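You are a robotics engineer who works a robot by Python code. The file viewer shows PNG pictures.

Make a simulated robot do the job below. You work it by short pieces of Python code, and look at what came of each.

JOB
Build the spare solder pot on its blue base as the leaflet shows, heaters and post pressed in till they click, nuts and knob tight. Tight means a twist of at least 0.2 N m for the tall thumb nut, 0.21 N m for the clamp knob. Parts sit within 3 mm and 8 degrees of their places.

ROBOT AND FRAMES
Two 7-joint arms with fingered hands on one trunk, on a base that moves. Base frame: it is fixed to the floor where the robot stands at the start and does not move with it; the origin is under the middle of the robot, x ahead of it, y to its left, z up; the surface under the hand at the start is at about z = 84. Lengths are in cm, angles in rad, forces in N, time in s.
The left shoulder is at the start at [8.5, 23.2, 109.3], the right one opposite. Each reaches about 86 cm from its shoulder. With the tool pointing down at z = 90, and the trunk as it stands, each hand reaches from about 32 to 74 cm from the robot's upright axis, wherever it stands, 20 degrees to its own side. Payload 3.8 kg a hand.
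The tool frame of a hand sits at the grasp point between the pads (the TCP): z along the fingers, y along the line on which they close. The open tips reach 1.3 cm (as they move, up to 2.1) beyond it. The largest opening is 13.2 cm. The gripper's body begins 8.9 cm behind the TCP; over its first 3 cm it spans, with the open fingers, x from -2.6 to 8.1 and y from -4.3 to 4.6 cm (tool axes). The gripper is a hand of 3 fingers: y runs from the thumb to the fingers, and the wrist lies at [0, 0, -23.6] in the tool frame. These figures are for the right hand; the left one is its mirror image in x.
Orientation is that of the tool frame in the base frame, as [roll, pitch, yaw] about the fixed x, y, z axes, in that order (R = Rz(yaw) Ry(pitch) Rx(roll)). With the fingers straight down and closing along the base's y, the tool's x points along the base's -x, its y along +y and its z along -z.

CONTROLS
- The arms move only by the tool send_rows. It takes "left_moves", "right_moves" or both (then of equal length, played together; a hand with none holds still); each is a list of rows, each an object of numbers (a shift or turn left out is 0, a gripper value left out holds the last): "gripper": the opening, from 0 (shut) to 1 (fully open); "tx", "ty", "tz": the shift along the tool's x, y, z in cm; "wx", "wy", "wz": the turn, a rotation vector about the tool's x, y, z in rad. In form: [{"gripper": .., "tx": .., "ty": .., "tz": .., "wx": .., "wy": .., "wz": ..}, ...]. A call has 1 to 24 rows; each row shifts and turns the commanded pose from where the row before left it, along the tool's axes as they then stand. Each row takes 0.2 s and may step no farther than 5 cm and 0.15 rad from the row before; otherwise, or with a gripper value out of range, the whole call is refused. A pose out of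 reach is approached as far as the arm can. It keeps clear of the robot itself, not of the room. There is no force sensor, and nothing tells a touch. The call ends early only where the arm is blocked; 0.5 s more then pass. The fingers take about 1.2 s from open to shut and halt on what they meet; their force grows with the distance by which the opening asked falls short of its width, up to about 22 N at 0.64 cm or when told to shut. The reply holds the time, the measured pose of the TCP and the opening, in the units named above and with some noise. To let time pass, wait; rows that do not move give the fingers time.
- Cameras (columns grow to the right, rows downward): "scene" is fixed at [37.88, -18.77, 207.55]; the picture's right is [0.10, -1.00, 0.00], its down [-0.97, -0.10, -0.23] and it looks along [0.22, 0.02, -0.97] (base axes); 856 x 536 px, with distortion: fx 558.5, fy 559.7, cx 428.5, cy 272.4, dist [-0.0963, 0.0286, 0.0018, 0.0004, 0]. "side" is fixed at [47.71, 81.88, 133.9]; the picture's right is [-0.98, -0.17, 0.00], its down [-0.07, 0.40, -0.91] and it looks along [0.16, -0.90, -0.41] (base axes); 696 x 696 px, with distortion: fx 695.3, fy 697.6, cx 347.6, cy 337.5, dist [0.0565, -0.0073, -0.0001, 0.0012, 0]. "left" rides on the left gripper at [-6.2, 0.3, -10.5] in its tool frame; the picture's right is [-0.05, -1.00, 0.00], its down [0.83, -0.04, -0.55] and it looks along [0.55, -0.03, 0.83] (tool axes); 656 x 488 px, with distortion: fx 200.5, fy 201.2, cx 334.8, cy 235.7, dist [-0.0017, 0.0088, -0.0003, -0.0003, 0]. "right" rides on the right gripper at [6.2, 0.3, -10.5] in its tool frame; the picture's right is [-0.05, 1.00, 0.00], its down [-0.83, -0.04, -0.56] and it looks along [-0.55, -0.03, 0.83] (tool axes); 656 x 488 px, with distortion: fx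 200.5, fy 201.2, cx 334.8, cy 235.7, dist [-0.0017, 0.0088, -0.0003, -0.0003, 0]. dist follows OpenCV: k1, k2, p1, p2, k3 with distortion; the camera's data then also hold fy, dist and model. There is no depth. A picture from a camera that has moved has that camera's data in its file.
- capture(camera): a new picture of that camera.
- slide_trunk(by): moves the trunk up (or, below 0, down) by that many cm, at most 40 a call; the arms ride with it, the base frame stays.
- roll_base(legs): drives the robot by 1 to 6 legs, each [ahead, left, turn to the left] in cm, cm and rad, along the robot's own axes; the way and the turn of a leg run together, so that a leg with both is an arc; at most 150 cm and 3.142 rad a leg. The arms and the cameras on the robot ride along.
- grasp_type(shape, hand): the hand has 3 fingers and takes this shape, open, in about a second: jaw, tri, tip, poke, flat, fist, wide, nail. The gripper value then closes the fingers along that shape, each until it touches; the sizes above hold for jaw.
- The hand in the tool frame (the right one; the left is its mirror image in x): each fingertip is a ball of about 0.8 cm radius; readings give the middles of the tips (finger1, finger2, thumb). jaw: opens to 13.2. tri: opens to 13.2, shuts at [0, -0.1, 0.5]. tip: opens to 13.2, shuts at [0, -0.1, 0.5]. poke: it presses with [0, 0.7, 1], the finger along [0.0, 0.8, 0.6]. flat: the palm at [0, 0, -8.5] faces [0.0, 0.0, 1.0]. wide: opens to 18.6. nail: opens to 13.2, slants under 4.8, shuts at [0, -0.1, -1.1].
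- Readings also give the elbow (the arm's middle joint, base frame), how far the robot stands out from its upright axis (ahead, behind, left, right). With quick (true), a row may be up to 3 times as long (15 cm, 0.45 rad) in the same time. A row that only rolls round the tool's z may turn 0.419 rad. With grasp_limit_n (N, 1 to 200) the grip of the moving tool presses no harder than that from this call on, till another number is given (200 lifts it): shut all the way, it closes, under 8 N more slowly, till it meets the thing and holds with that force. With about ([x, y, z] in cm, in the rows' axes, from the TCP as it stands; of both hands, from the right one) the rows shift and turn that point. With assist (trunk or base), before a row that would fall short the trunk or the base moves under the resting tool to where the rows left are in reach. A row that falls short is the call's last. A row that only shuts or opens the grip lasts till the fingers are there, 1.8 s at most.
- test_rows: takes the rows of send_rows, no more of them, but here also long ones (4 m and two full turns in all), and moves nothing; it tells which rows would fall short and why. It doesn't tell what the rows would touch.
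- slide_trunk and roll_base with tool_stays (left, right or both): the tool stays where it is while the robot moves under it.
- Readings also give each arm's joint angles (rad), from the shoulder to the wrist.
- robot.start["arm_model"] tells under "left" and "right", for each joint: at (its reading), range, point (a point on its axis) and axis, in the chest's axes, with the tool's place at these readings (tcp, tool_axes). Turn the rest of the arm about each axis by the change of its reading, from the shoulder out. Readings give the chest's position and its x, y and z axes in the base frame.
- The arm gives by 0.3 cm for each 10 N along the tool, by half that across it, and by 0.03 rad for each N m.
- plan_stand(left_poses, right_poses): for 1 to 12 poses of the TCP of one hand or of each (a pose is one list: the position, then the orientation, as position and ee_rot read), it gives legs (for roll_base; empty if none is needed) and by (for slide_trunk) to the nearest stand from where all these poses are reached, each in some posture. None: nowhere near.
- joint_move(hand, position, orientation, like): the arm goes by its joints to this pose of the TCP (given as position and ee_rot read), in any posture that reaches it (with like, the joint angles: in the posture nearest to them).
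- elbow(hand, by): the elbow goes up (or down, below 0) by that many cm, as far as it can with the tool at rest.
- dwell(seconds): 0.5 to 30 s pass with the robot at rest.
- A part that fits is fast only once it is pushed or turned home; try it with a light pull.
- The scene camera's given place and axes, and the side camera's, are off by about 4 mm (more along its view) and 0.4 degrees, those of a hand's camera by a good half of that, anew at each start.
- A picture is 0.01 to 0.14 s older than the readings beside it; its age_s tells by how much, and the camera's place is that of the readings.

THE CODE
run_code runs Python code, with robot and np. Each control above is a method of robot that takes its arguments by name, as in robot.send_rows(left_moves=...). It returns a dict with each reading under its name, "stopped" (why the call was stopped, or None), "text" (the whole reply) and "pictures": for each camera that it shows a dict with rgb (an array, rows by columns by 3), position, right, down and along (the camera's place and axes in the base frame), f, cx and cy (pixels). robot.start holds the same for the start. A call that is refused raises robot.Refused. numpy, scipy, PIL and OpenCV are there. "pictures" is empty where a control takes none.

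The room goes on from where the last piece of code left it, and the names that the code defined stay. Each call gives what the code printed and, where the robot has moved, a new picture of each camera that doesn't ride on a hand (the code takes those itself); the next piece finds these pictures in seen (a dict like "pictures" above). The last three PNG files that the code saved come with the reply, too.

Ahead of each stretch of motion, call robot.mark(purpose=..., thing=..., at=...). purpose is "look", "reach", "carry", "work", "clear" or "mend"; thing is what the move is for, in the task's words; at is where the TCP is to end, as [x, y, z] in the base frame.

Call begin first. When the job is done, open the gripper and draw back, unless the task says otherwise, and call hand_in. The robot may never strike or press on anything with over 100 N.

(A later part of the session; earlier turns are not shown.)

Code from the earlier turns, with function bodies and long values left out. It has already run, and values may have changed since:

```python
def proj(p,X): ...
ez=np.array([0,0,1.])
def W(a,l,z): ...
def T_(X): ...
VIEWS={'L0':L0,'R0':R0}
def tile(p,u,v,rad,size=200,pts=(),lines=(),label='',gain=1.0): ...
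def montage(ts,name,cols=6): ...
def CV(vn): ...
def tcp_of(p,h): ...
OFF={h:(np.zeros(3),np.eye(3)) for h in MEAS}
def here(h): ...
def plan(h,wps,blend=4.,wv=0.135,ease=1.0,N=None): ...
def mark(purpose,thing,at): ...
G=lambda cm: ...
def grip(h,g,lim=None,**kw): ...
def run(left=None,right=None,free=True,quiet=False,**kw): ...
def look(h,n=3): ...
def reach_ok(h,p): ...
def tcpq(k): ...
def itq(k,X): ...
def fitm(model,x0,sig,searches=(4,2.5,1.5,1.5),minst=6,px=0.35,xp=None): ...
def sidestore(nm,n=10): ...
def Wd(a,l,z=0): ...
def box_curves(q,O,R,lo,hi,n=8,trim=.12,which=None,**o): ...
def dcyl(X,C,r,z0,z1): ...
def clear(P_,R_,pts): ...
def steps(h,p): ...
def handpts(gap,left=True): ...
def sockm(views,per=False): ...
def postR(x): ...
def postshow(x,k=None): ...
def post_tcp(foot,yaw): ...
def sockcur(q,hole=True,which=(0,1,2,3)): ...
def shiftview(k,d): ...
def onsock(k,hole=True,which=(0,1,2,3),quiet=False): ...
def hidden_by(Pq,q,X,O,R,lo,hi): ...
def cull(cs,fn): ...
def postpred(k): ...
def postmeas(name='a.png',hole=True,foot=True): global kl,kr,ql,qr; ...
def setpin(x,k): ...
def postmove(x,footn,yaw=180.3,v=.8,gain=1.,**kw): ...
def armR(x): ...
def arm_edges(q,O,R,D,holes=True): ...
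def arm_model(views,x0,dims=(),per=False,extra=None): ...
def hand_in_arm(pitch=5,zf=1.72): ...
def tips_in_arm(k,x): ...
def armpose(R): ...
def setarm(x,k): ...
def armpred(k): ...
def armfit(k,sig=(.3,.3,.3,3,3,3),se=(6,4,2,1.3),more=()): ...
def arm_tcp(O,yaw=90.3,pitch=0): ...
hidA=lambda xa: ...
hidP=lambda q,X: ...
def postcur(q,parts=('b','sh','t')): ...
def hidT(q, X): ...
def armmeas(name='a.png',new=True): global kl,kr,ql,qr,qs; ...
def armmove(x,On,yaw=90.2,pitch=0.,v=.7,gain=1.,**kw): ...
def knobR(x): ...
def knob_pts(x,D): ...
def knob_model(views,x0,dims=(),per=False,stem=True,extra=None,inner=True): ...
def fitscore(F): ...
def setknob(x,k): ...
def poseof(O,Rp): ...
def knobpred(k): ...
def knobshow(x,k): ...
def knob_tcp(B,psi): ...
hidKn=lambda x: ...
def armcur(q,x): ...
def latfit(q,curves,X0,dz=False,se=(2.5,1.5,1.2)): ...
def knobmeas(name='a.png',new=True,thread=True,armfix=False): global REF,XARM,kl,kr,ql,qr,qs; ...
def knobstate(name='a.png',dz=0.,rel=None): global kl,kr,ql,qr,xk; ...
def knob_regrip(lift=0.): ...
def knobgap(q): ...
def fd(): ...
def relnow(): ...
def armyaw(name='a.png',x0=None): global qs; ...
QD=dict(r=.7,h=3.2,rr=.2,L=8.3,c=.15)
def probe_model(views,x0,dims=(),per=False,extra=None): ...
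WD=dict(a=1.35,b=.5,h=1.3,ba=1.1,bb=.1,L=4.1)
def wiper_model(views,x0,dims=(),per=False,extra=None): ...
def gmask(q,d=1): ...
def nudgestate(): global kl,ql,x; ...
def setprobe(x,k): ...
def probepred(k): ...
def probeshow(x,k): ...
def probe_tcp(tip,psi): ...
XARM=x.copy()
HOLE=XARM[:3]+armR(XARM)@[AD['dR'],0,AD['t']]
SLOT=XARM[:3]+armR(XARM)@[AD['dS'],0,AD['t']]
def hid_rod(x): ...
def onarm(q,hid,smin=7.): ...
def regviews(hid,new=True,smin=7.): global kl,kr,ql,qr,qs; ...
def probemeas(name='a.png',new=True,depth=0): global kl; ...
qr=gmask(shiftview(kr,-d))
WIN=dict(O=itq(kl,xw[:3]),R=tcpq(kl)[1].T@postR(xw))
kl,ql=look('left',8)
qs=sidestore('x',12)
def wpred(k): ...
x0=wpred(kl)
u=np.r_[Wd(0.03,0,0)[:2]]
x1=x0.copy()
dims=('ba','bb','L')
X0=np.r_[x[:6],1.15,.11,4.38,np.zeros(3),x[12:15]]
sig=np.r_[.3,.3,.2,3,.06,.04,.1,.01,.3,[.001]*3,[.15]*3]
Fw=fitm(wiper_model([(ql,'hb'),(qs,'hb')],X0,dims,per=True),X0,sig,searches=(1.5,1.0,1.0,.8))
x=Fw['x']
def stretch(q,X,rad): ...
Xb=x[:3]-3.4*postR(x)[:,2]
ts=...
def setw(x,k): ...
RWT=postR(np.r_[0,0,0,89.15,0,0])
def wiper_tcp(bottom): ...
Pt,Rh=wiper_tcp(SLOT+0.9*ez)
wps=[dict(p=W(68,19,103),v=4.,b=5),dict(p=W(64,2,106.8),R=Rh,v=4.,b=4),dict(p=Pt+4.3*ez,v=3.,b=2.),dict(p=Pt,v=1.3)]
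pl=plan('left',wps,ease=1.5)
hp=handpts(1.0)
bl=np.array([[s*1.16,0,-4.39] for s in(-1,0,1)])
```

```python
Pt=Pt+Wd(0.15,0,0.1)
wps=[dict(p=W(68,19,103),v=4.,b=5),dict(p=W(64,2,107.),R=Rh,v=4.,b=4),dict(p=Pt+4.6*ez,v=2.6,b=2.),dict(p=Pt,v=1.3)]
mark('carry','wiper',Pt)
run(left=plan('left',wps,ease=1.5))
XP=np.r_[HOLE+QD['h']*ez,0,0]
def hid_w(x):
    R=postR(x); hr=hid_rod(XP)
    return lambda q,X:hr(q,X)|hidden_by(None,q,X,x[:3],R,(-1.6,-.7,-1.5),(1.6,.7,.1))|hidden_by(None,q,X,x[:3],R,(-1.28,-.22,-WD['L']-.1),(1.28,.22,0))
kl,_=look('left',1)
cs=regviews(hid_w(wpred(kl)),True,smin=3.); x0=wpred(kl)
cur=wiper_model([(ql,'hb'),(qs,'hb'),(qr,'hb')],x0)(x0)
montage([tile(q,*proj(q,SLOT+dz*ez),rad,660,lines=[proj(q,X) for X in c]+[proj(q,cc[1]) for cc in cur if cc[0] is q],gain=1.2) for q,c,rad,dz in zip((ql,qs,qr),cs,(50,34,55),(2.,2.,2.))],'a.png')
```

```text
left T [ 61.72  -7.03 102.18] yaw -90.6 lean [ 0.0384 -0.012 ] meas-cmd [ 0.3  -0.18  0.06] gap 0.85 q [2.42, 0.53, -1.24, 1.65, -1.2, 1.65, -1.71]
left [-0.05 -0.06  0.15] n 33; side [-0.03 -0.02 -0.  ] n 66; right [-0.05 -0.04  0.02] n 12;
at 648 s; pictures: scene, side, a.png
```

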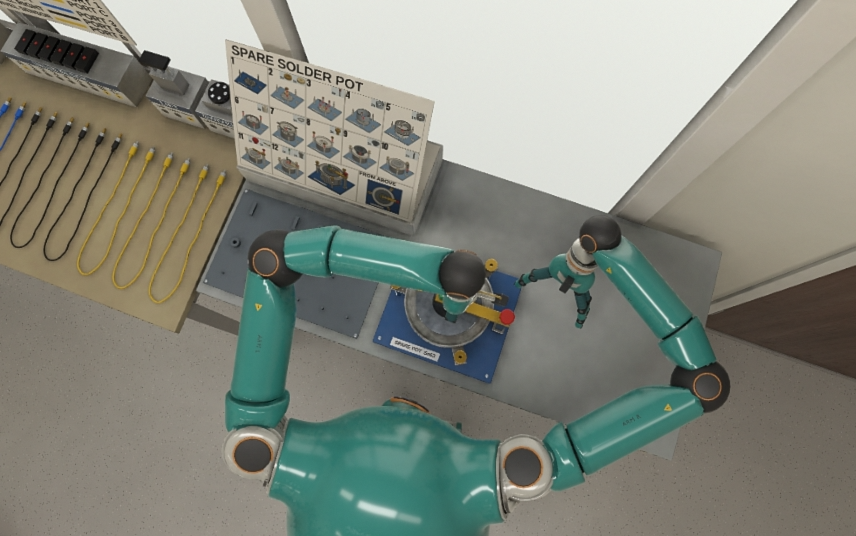

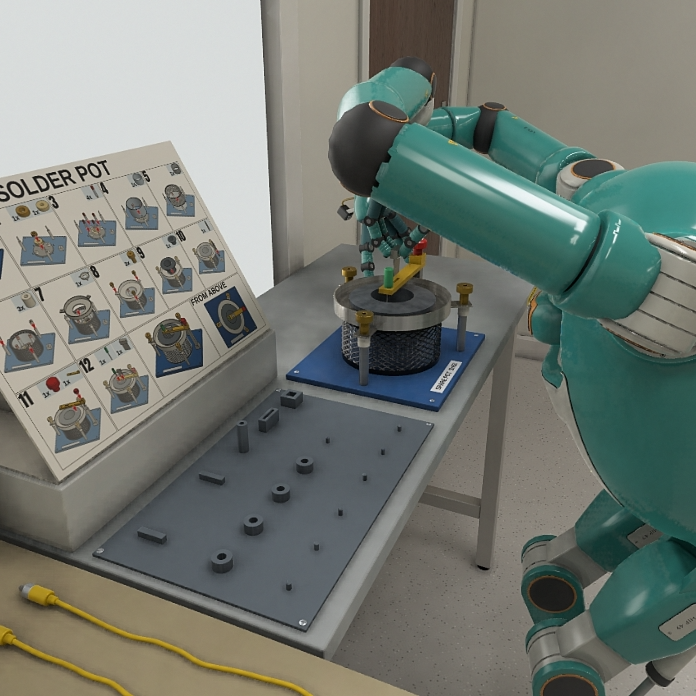

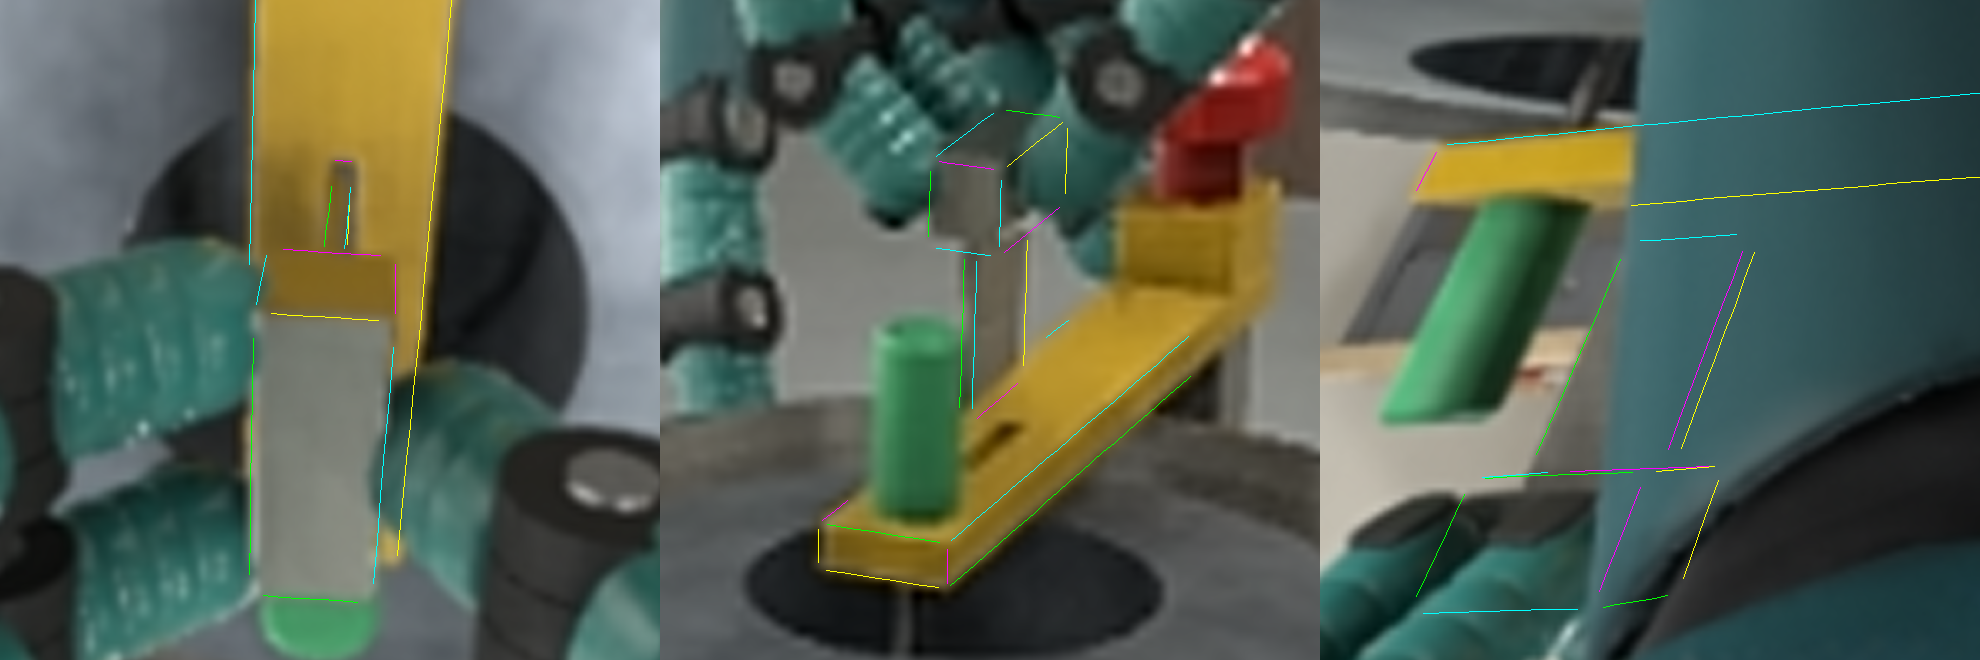

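```python
def probecur(q):
    return [c for c in probe_model([(q,['h'])],XP)(XP)]
def regw(q,hid,hidp):
    cs=cull(cull(armcur(q,XARM),lambda q,X:(X-XARM[:3])@armR(XARM)[:,0]<2.5),hid)+cull(probecur(q),hidp)
    v=SLOT-q['position']; v/=np.linalg.norm(v); e1=np.cross(ez,v); e1/=np.linalg.norm(e1); e2=np.cross(v,e1)
    F=fitm(lambda y:[(c[0],c[1]+y[0]*e1+y[1]*e2+y[2]*v,c[2]) for c in cs],[0,0,0],[.3,.3,.12],searches=(4,2.5,1.5,1.2)); d=F['x'][0]*e1+F['x'][1]*e2+F['x'][2]*v
    return d,cs,F
def wmeas(new=True,name='a.png',depth=0):
    global kl,ql,qs
    if new: kl,_=look('left',8); qs0=sidestore('x',12)
    else: qs0=qs
    x0=wpred(kl); R=postR(x0); hw=lambda q,X:hidden_by(None,q,X,x0[:3],R,(-1.6,-.7,-1.5),(1.6,.7,.1))|hidden_by(None,q,X,x0[:3],R,(-1.28,-.22,-WD['L']-.1),(1.28,.22,0))
    d,cl,F=regw(gmask(CV(kl)),hid_w(x0),hw); print('left',np.round(T_(d),2),np.round(F['sd'],2),end='; '); ql=gmask(shiftview(kl,-d))
    d,c2,F=regw(gmask(qs0),hid_w(x0),hw); print('side',np.round(T_(d),2)); qs=dict(qs0); qs['position']=qs['position']-d; qs=gmask(qs)
    x0=wpred(kl); hr=hid_rod(XP)
    ex=lambda q,X:(hr(q,X) if q is qs else np.zeros(len(X),bool))|(X[:,2]<SLOT[2]+.1)
    F=fitm(wiper_model([(ql,'hb'),(qs,'hb')],x0,extra=ex),x0,[.15,.15,.1,1,.02,.015],searches=(2,1.2,1.,.8)); x=F['x']
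    for nm,y in(('pred',x0),('fit ',x)):
        R=postR(y); b=y[:3]-WD['L']*R[:,2]; at=y[:3]-R[:,2]*(y[2]-SLOT[2])/R[2,2]
        print(nm,'foot-slot',np.round(T_(b-SLOT),3),'at slot',np.round(T_(at-SLOT)[:2],3),'yaw %.2f'%y[3],'lean',np.round(T_(R[:,2])[:2],3),'head gap %.2f'%(y[2]-WD['h']-SLOT[2]),'in tool',np.round(itq(kl,y[:3]),2),np.round(itq(kl,b),2))
    print(np.round(F['sd'],3),F['rms']); ts=[]
    for q,c,rad,X in((ql,cl,50,SLOT+2*ez),(ql,cl,14,SLOT+Wd(0,-1,.3)),(qs,c2,24,SLOT+1.8*ez)):
        ts.append(tile(q,*proj(q,X),rad,660,lines=[proj(q,cc[1]) for cc in c]+[proj(q,cc[1]) for cc in F['cur'] if cc[0] is q],gain=1.2))
    montage(ts,name); return x
xw=wmeas()
```

```text
left [-0.05 -0.09  0.23] [0.01 0.01 0.05]; side [-0.07 -0.03  0.03]
pred foot-slot [-0.01  -0.103  0.692] at slot [-0.007 -0.108] yaw 89.34 lean [-0.003  0.007] head gap 3.66 in tool [ 0.03  0.09 -0.01] [ 0.05 -0.06  4.38]
fit  foot-slot [-0.096 -0.101  0.67 ] at slot [-0.106 -0.105] yaw 89.97 lean [0.015 0.007] head gap 3.64 in tool [0.03 0.09 0.02] [ 0.05 -0.15  4.4 ]
[0.012 0.02  0.037 0.406 0.005 0.008] [(0, 0), (4, 0.31), (4, 0.15), (6, 0.26), (6, 0.14), (2, 0.23), (6, 0.2), (3, 0.07), (4, 0.66), (5, 0.32), (0, 0), (2, 0.4), (1, 0.5), (0, 0), (2, 0.6), (0, 0), (0, 0), (0, 0), (5, 0.21), (4, 0.78), (4, 0.49), (3, 0.72), (2, 0.48)]
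at 648 s; pictures: a.png
```

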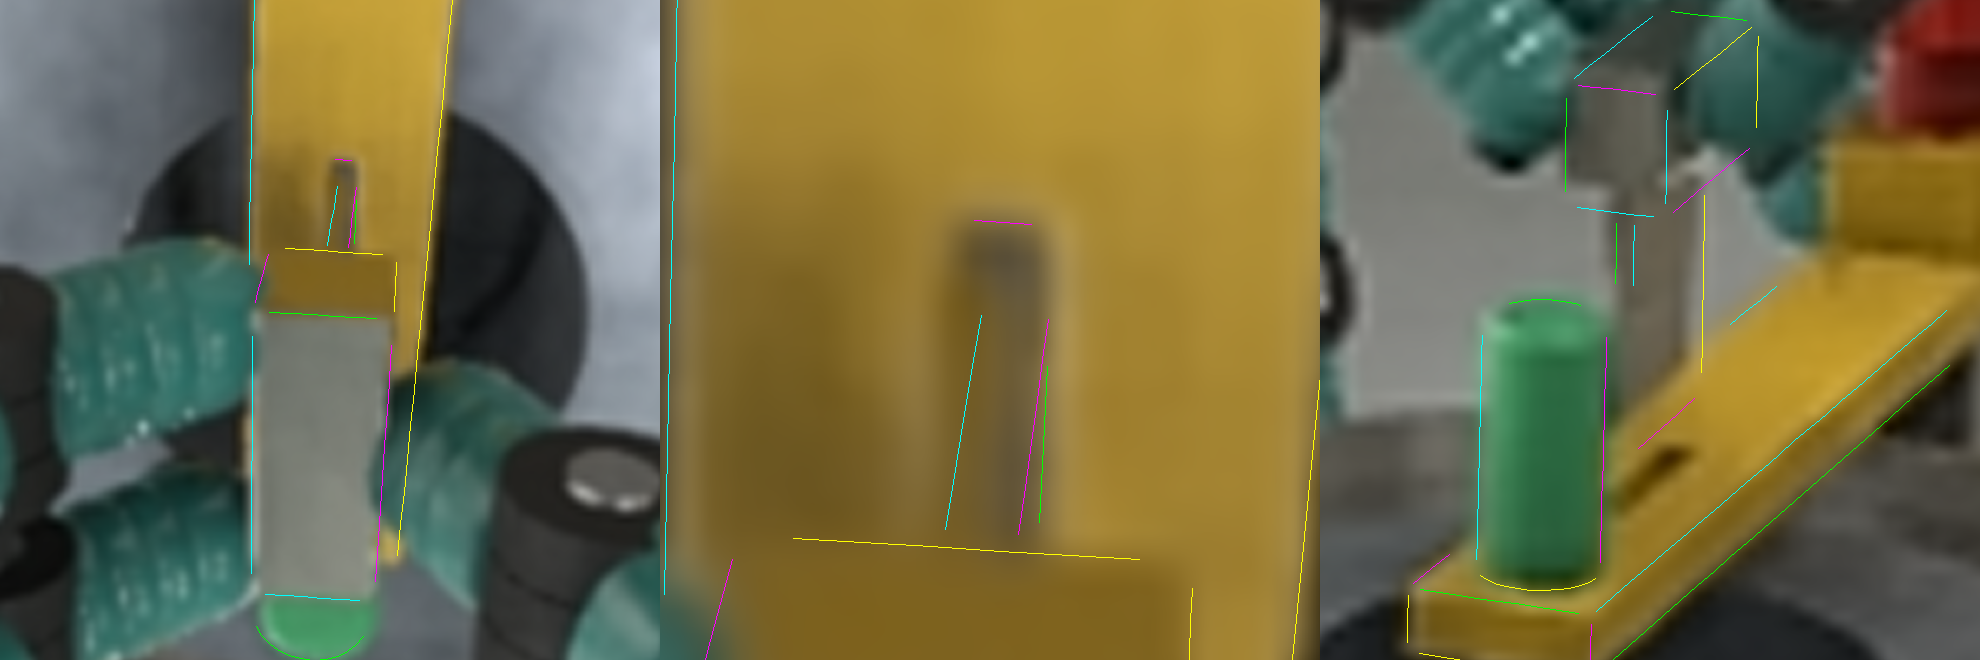

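```python
kl2,_=look('left',16); qs2=sidestore('x',24)
x0=wpred(kl2); R=postR(x0); hw=lambda q,X:hidden_by(None,q,X,x0[:3],R,(-1.6,-.7,-1.5),(1.6,.7,.1))|hidden_by(None,q,X,x0[:3],R,(-1.28,-.22,-WD['L']-.1),(1.28,.22,0))
q1=gmask(CV(kl2)); q2=gmask(qs2)
dA=Wd(-.06,-.03,0)
def fullw(q,x):
    R=postR(x); return [c[1] for c in box_curves(q,x[:3],R,(-WD['a'],-WD['b'],-WD['h']),(WD['a'],WD['b'],0),n=6)]+[c[1] for c in box_curves(q,x[:3],R,(-WD['ba'],-WD['bb'],-WD['L']),(WD['ba'],WD['bb'],-WD['h']),n=6)]
def stretchc(q,X,rad):
    q=dict(q); u,v=proj(q,X); a=np.asarray(q['rgb'],float); s=a[int(v-rad):int(v+rad),int(u-rad):int(u+rad)].reshape(-1,3); lo,hi=np.percentile(s,1,axis=0),np.percentile(s,99,axis=0); q['rgb']=np.clip((a-lo)/(hi-lo)*255,0,255); return q
ts=[]
for q,rad,X in((q1,11,SLOT+Wd(0,-1,.3)),(q2,17,SLOT+2.3*ez)):
    s=stretchc(q,X,rad)
    ts+=[tile(s,*proj(q,X),rad,500,gain=1.),tile(s,*proj(q,X),rad,500,lines=[proj(q,c) for c in fullw(q,x0)]+[proj(q,c[1]+dA) for c in armcur(q,XARM)],gain=1.)]
montage(ts,'a.png'); print(np.round(T_(x0[:3]-WD['L']*R[:,2]-SLOT-dA),3))
```

```text
[-0.001 -0.161  0.92 ]
at 648 s; pictures: a.png
```

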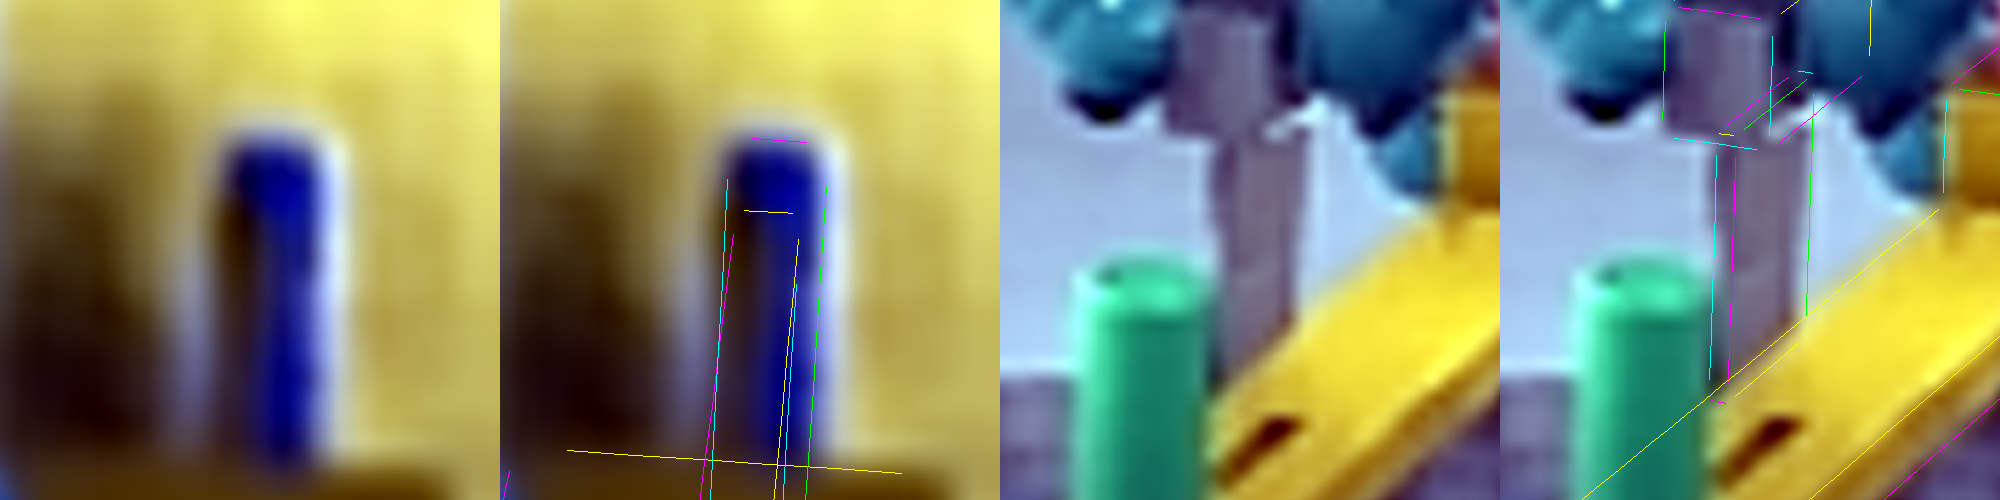

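```python
d=Wd(-0.05,0.15,-0.62)
mark('carry','wiper',here('left')[0]+d)
run(left=plan('left',[dict(d=d,v=.3)],ease=.5))
def wlook(name='a.png',tilt=0):
    global kl2,q1,q2
    kl2,_=look('left',16); q2=gmask(sidestore('x',20)); q1=gmask(CV(kl2))
    x0=wpred(kl2); R=postR(x0); hw=lambda q,X:hidden_by(None,q,X,x0[:3],R,(-1.6,-.7,-1.5),(1.6,.7,.1))|hidden_by(None,q,X,x0[:3],R,(-1.28,-.22,-WD['L']-.1),(1.28,.22,0))
    d1,_,F1=regw(q1,hid_w(x0),hw); d2,_,F2=regw(q2,hid_w(x0),hw)
    v=SLOT-q1['position']; v/=np.linalg.norm(v); d1=d1-v*(d1[2]-.05)/v[2]
    print('bar seen at: left',np.round(T_(d1),2),'side',np.round(T_(d2),2),'| foot-slot',np.round(T_(x0[:3]-WD['L']*R[:,2]-SLOT-d1),3),'yaw %.2f'%x0[3],'lean',np.round(T_(R[:,2])[:2],3),'tcp-cmd',np.round(T_(tcp_of(VIEWS[kl2],'left')[0]-here('left')[0]),2))
    Fh=fitm(wiper_model([(q1,'h')],x0),x0,[.15,.15,.15,2,.04,.03],searches=(3,2,1.2,1.)); y=Fh['x']; print('head in tool',np.round(itq(kl2,y[:3]),2),'yaw %.2f'%y[3],'lean',np.round(T_(postR(y)[:,2])[:2],3),np.round(Fh['sd'][3:],3))
    ts=[]
    for q,rad,X,dd in((q1,13,SLOT+Wd(0,-1,.3),d1),(q2,19,SLOT+1.8*ez,d2)):
        s=stretchc(q,X,rad)
        ts+=[tile(s,*proj(q,X),rad,500,gain=1.),tile(s,*proj(q,X),rad,500,lines=[proj(q,c) for c in fullw(q,x0)]+[proj(q,c[1]+dd) for c in armcur(q,XARM)],gain=1.)]
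    montage(ts,name); return x0,y
x0,y=wlook()
```

```text
left T [ 61.71  -6.78 101.39] yaw -90.6 lean [ 0.0385 -0.0127] meas-cmd [ 0.35 -0.08 -0.11] gap 0.85 q [2.4, 0.54, -1.24, 1.67, -1.21, 1.64, -1.7]
bar seen at: left [-0.06 -0.03  0.05] side [-0.07 -0.04  0.03] | foot-slot [-0.005  0.079  0.086] yaw 89.31 lean [-0.004  0.008] tcp-cmd [0. 0. 0.]
head in tool [0.03 0.09 0.02] yaw 89.97 lean [0.023 0.014] [0.595 0.019 0.01 ]
at 649 s; pictures: scene, side, a.png
```

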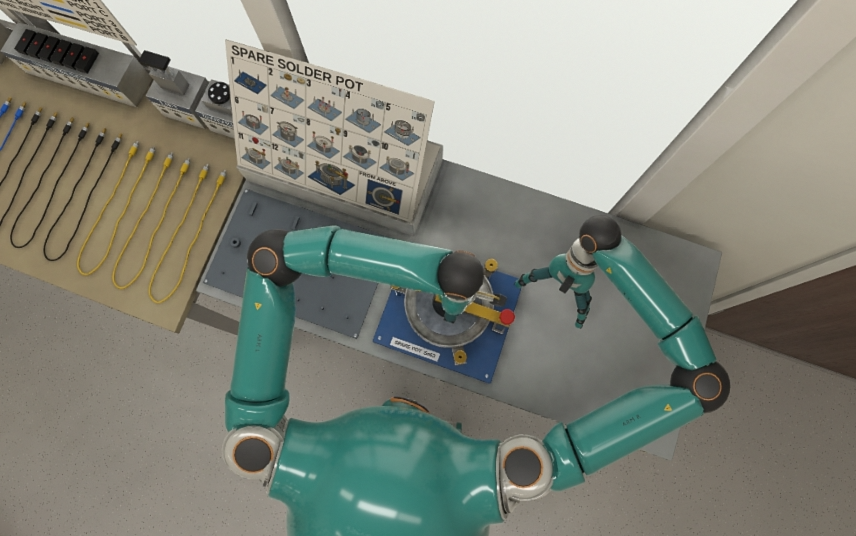

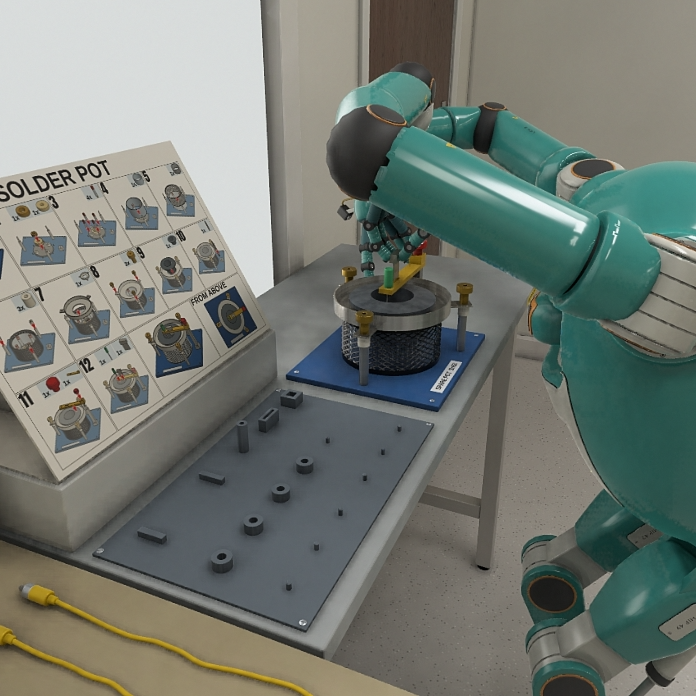

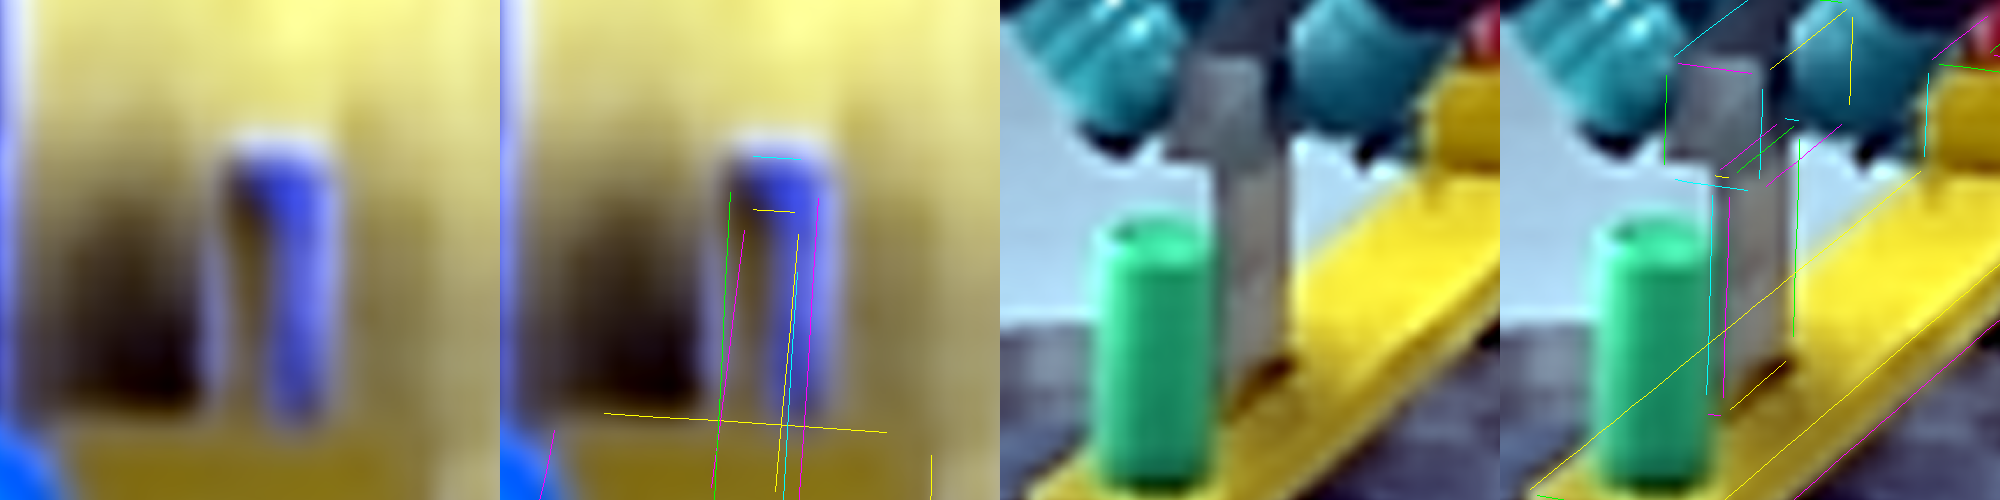

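```python
d=Wd(-0.11,-0.02,-0.02)
mark('carry','wiper',here('left')[0]+d)
run(left=plan('left',[dict(d=d,v=.3)],ease=.5))
x0,y=wlook()
```

```text
left T [ 61.7   -6.73 101.35] yaw -90.6 lean [ 0.0393 -0.0118] meas-cmd [ 0.44 -0.02 -0.13] gap 0.85 q [2.4, 0.54, -1.24, 1.67, -1.21, 1.64, -1.7]
bar seen at: left [0.04 0.06 0.05] side [-0.07 -0.04  0.03] | foot-slot [-0.122  0.039  0.042] yaw 89.32 lean [-0.004  0.007] tcp-cmd [0. 0. 0.]
head in tool [0.03 0.11 0.02] yaw 89.59 lean [0.031 0.011] [0.63 0.02 0.01]
at 650 s; pictures: scene, side, a.png
```

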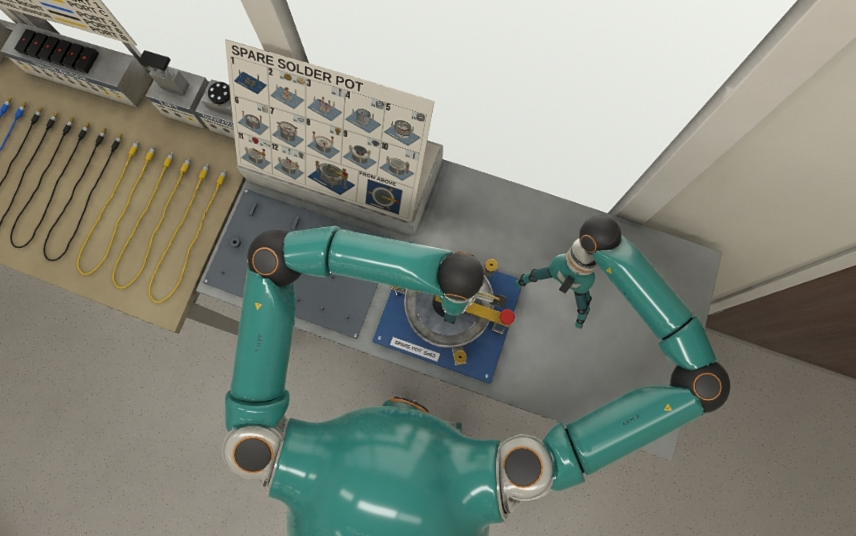

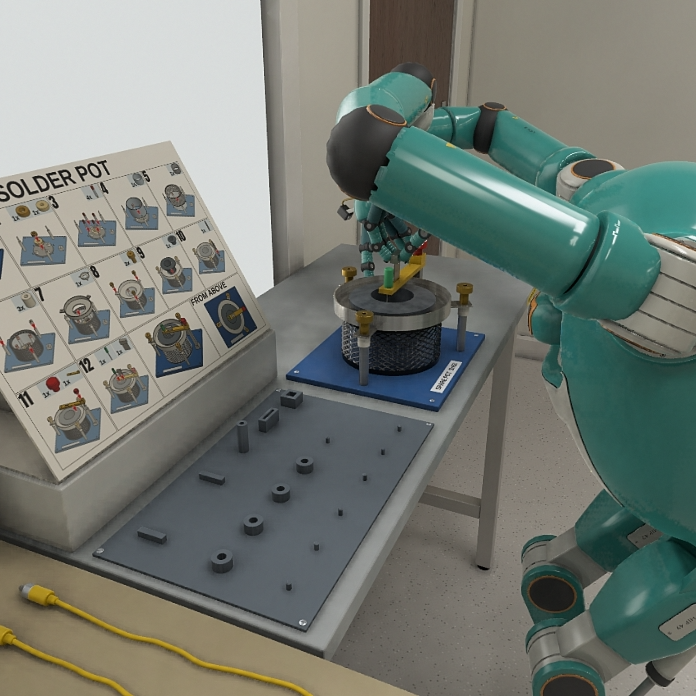

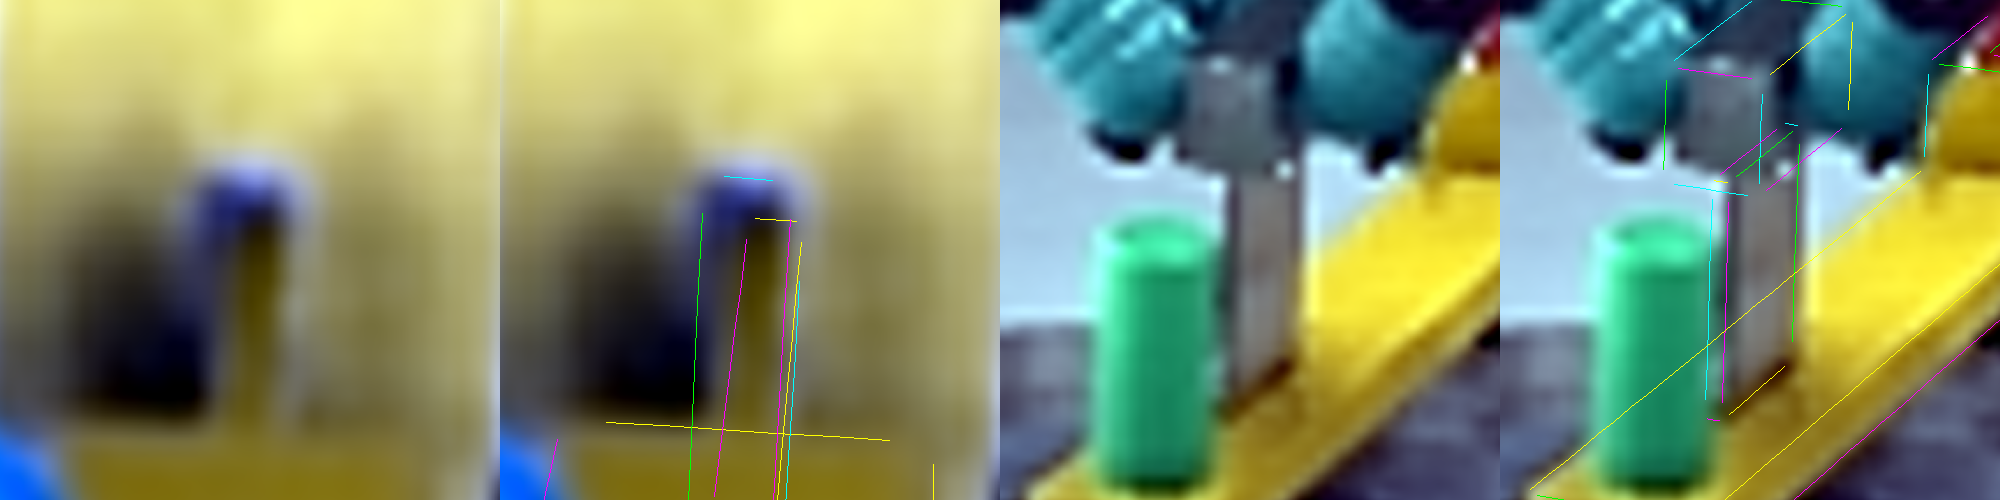

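```python
mark('carry','wiper',here('left')[0]-.8*ez)
run(left=plan('left',[dict(d=Wd(0.04,-0.02,-0.1),v=.12,b=.05),dict(d=Wd(0,0,-.7),v=.25)],ease=.5))
x0,y=wlook()
```

```text
left T [ 61.65  -6.81 100.74] yaw -90.6 lean [ 0.0382 -0.0103] meas-cmd [ 0.35 -0.07  0.06] gap 0.85 q [2.39, 0.54, -1.25, 1.68, -1.22, 1.63, -1.69]
bar seen at: left [-0.02  0.03  0.05] side [-0.09 -0.05  0.03] | foot-slot [-0.114 -0.    -0.569] yaw 89.32 lean [-0.003  0.006] tcp-cmd [0. 0. 0.]
head in tool [ 0.    0.11 -0.04] yaw 90.30 lean [-0.007  0.005] [0.529 0.019 0.008]
at 651 s; pictures: scene, side, a.png
```

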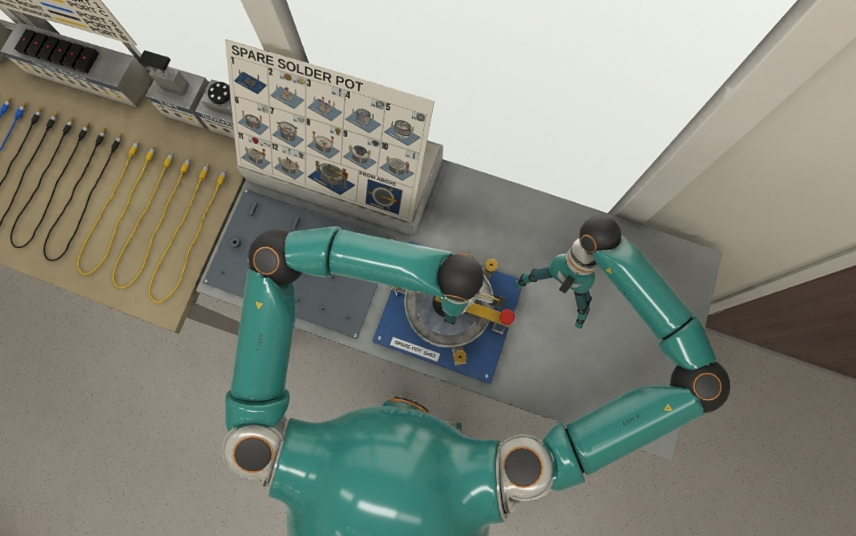

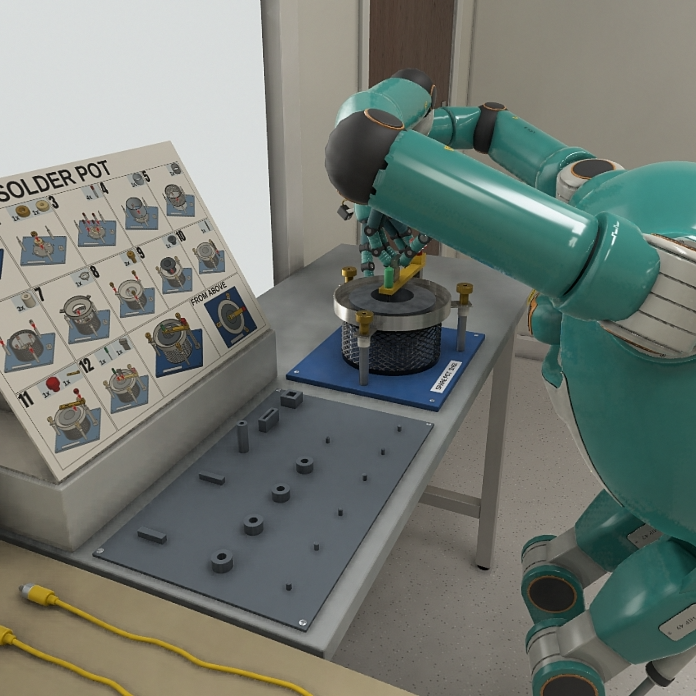

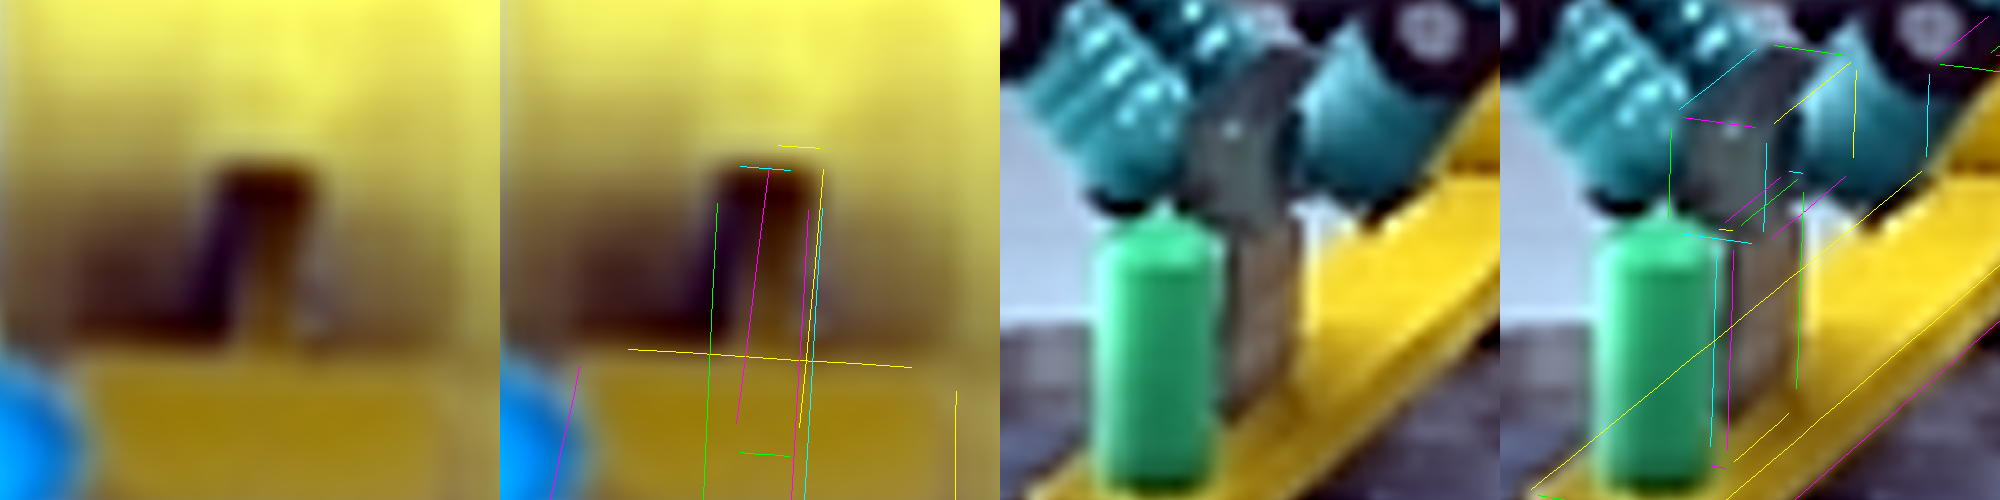

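```python
mark('carry','wiper',here('left')[0]-2.4*ez)
run(left=plan('left',[dict(d=Wd(0.03,0,-1.95),v=.55,b=.1),dict(d=Wd(0,0,-.45),v=.25)],ease=.5))
kl2,_=look('left',10); q2=gmask(sidestore('x',16)); q1=gmask(CV(kl2)); x0=wpred(kl2)
Fh=fitm(wiper_model([(q1,'h')],x0),x0,[.15,.15,.15,2,.04,.03],searches=(3,2,1.2,1.)); y=Fh['x']; print('head in tool',np.round(itq(kl2,y[:3]),2),'top-slot',np.round(T_(y[:3]-SLOT),2),'yaw %.2f'%y[3],'lean',np.round(T_(postR(y)[:,2])[:2],3))
xs=np.r_[SLOT+dA+WD['h']*ez,89.15,0,0]
ts=[]
for q,rad,X in((q1,50,SLOT+.7*ez),(q2,22,SLOT+.5*ez)):
    ts+=[tile(q,*proj(q,X),rad,500,gain=1.4),tile(q,*proj(q,X),rad,500,lines=[proj(q,c) for c in fullw(q,xs)]+[proj(q,c[1]+dA) for c in armcur(q,XARM)],gain=1.4)]
montage(ts,'a.png')
```

```text
left T [61.66 -6.74 98.29] yaw -90.6 lean [ 0.0384 -0.0097] meas-cmd [ 0.33 -0.    0.01] gap 0.84 q [2.36, 0.53, -1.27, 1.72, -1.26, 1.6, -1.68]
head in tool [0.02 0.1  0.  ] top-slot [-0.13  0.12  1.42] yaw 89.98 lean [-0.028  0.007]
at 653 s; pictures: scene, side, a.png
```

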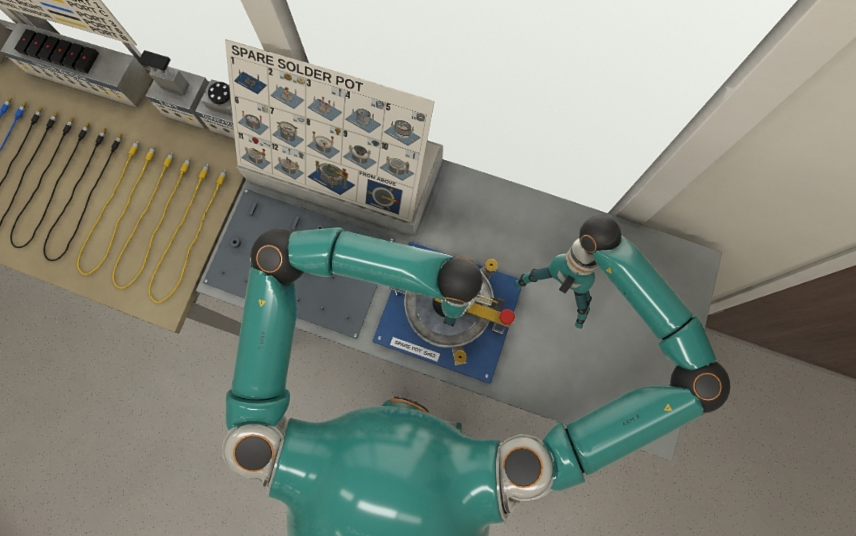

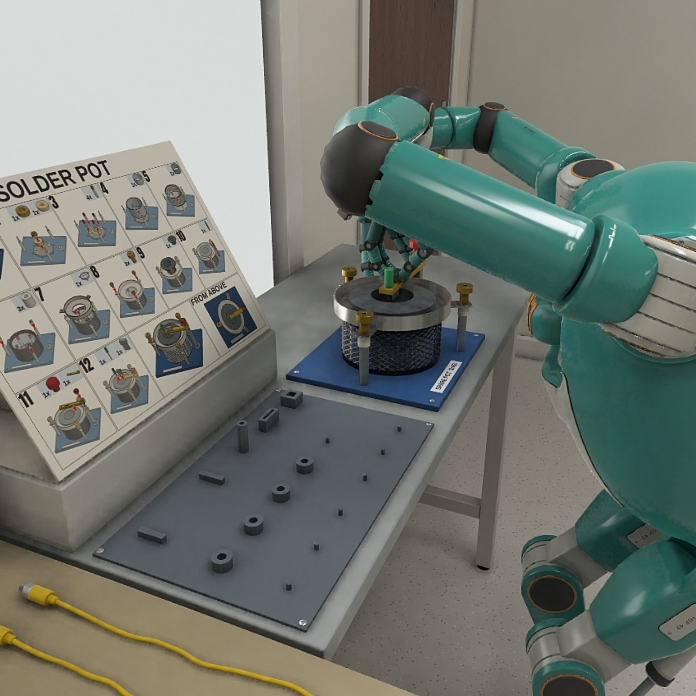

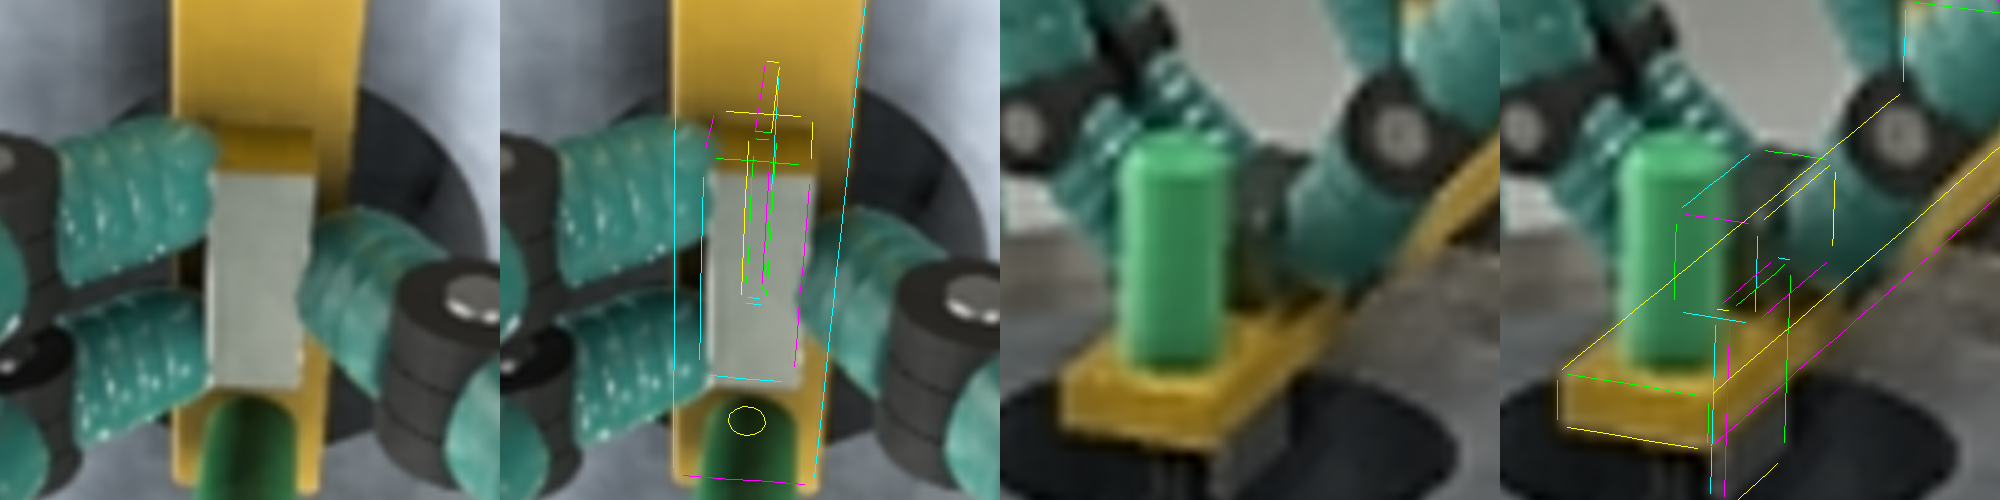

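```python
P0=here('left')[0]
mark('clear','wiper',P0+10*ez)
grip('left',G(3.2))
run(left=plan('left',[dict(d=3.*ez,v=1.6,b=1.),dict(d=7*ez,v=3.,g=G(9))],ease=1.2))
kl,ql=look('left',12); kr,qr=look('right',10); qs=sidestore('x',16)
XS=np.r_[SLOT+WD['h']*ez,89.15,0,0]
ts=[tile(ql,*proj(ql,SLOT),130,660,gain=1.2),tile(qs,*proj(qs,W(61.7,-5.1,92)),100,660,gain=1.2),tile(qr,*proj(qr,W(61.7,-5.1,92)),200,660,gain=1.2)]
montage(ts,'a.png')
```

```text
left gap 3.1 tips [[-1.2, 2.39, 0.48], [1.22, 2.38, 0.48], [0.1, -2.53, 0.39]]
left T [ 61.67  -6.98 108.27] yaw -90.6 lean [ 0.0378 -0.0141] meas-cmd [ 0.34 -0.24 -0.01] gap 8.93 q [2.52, 0.53, -1.18, 1.52, -1.12, 1.76, -1.76]
at 655 s; pictures: scene, side, a.png
```

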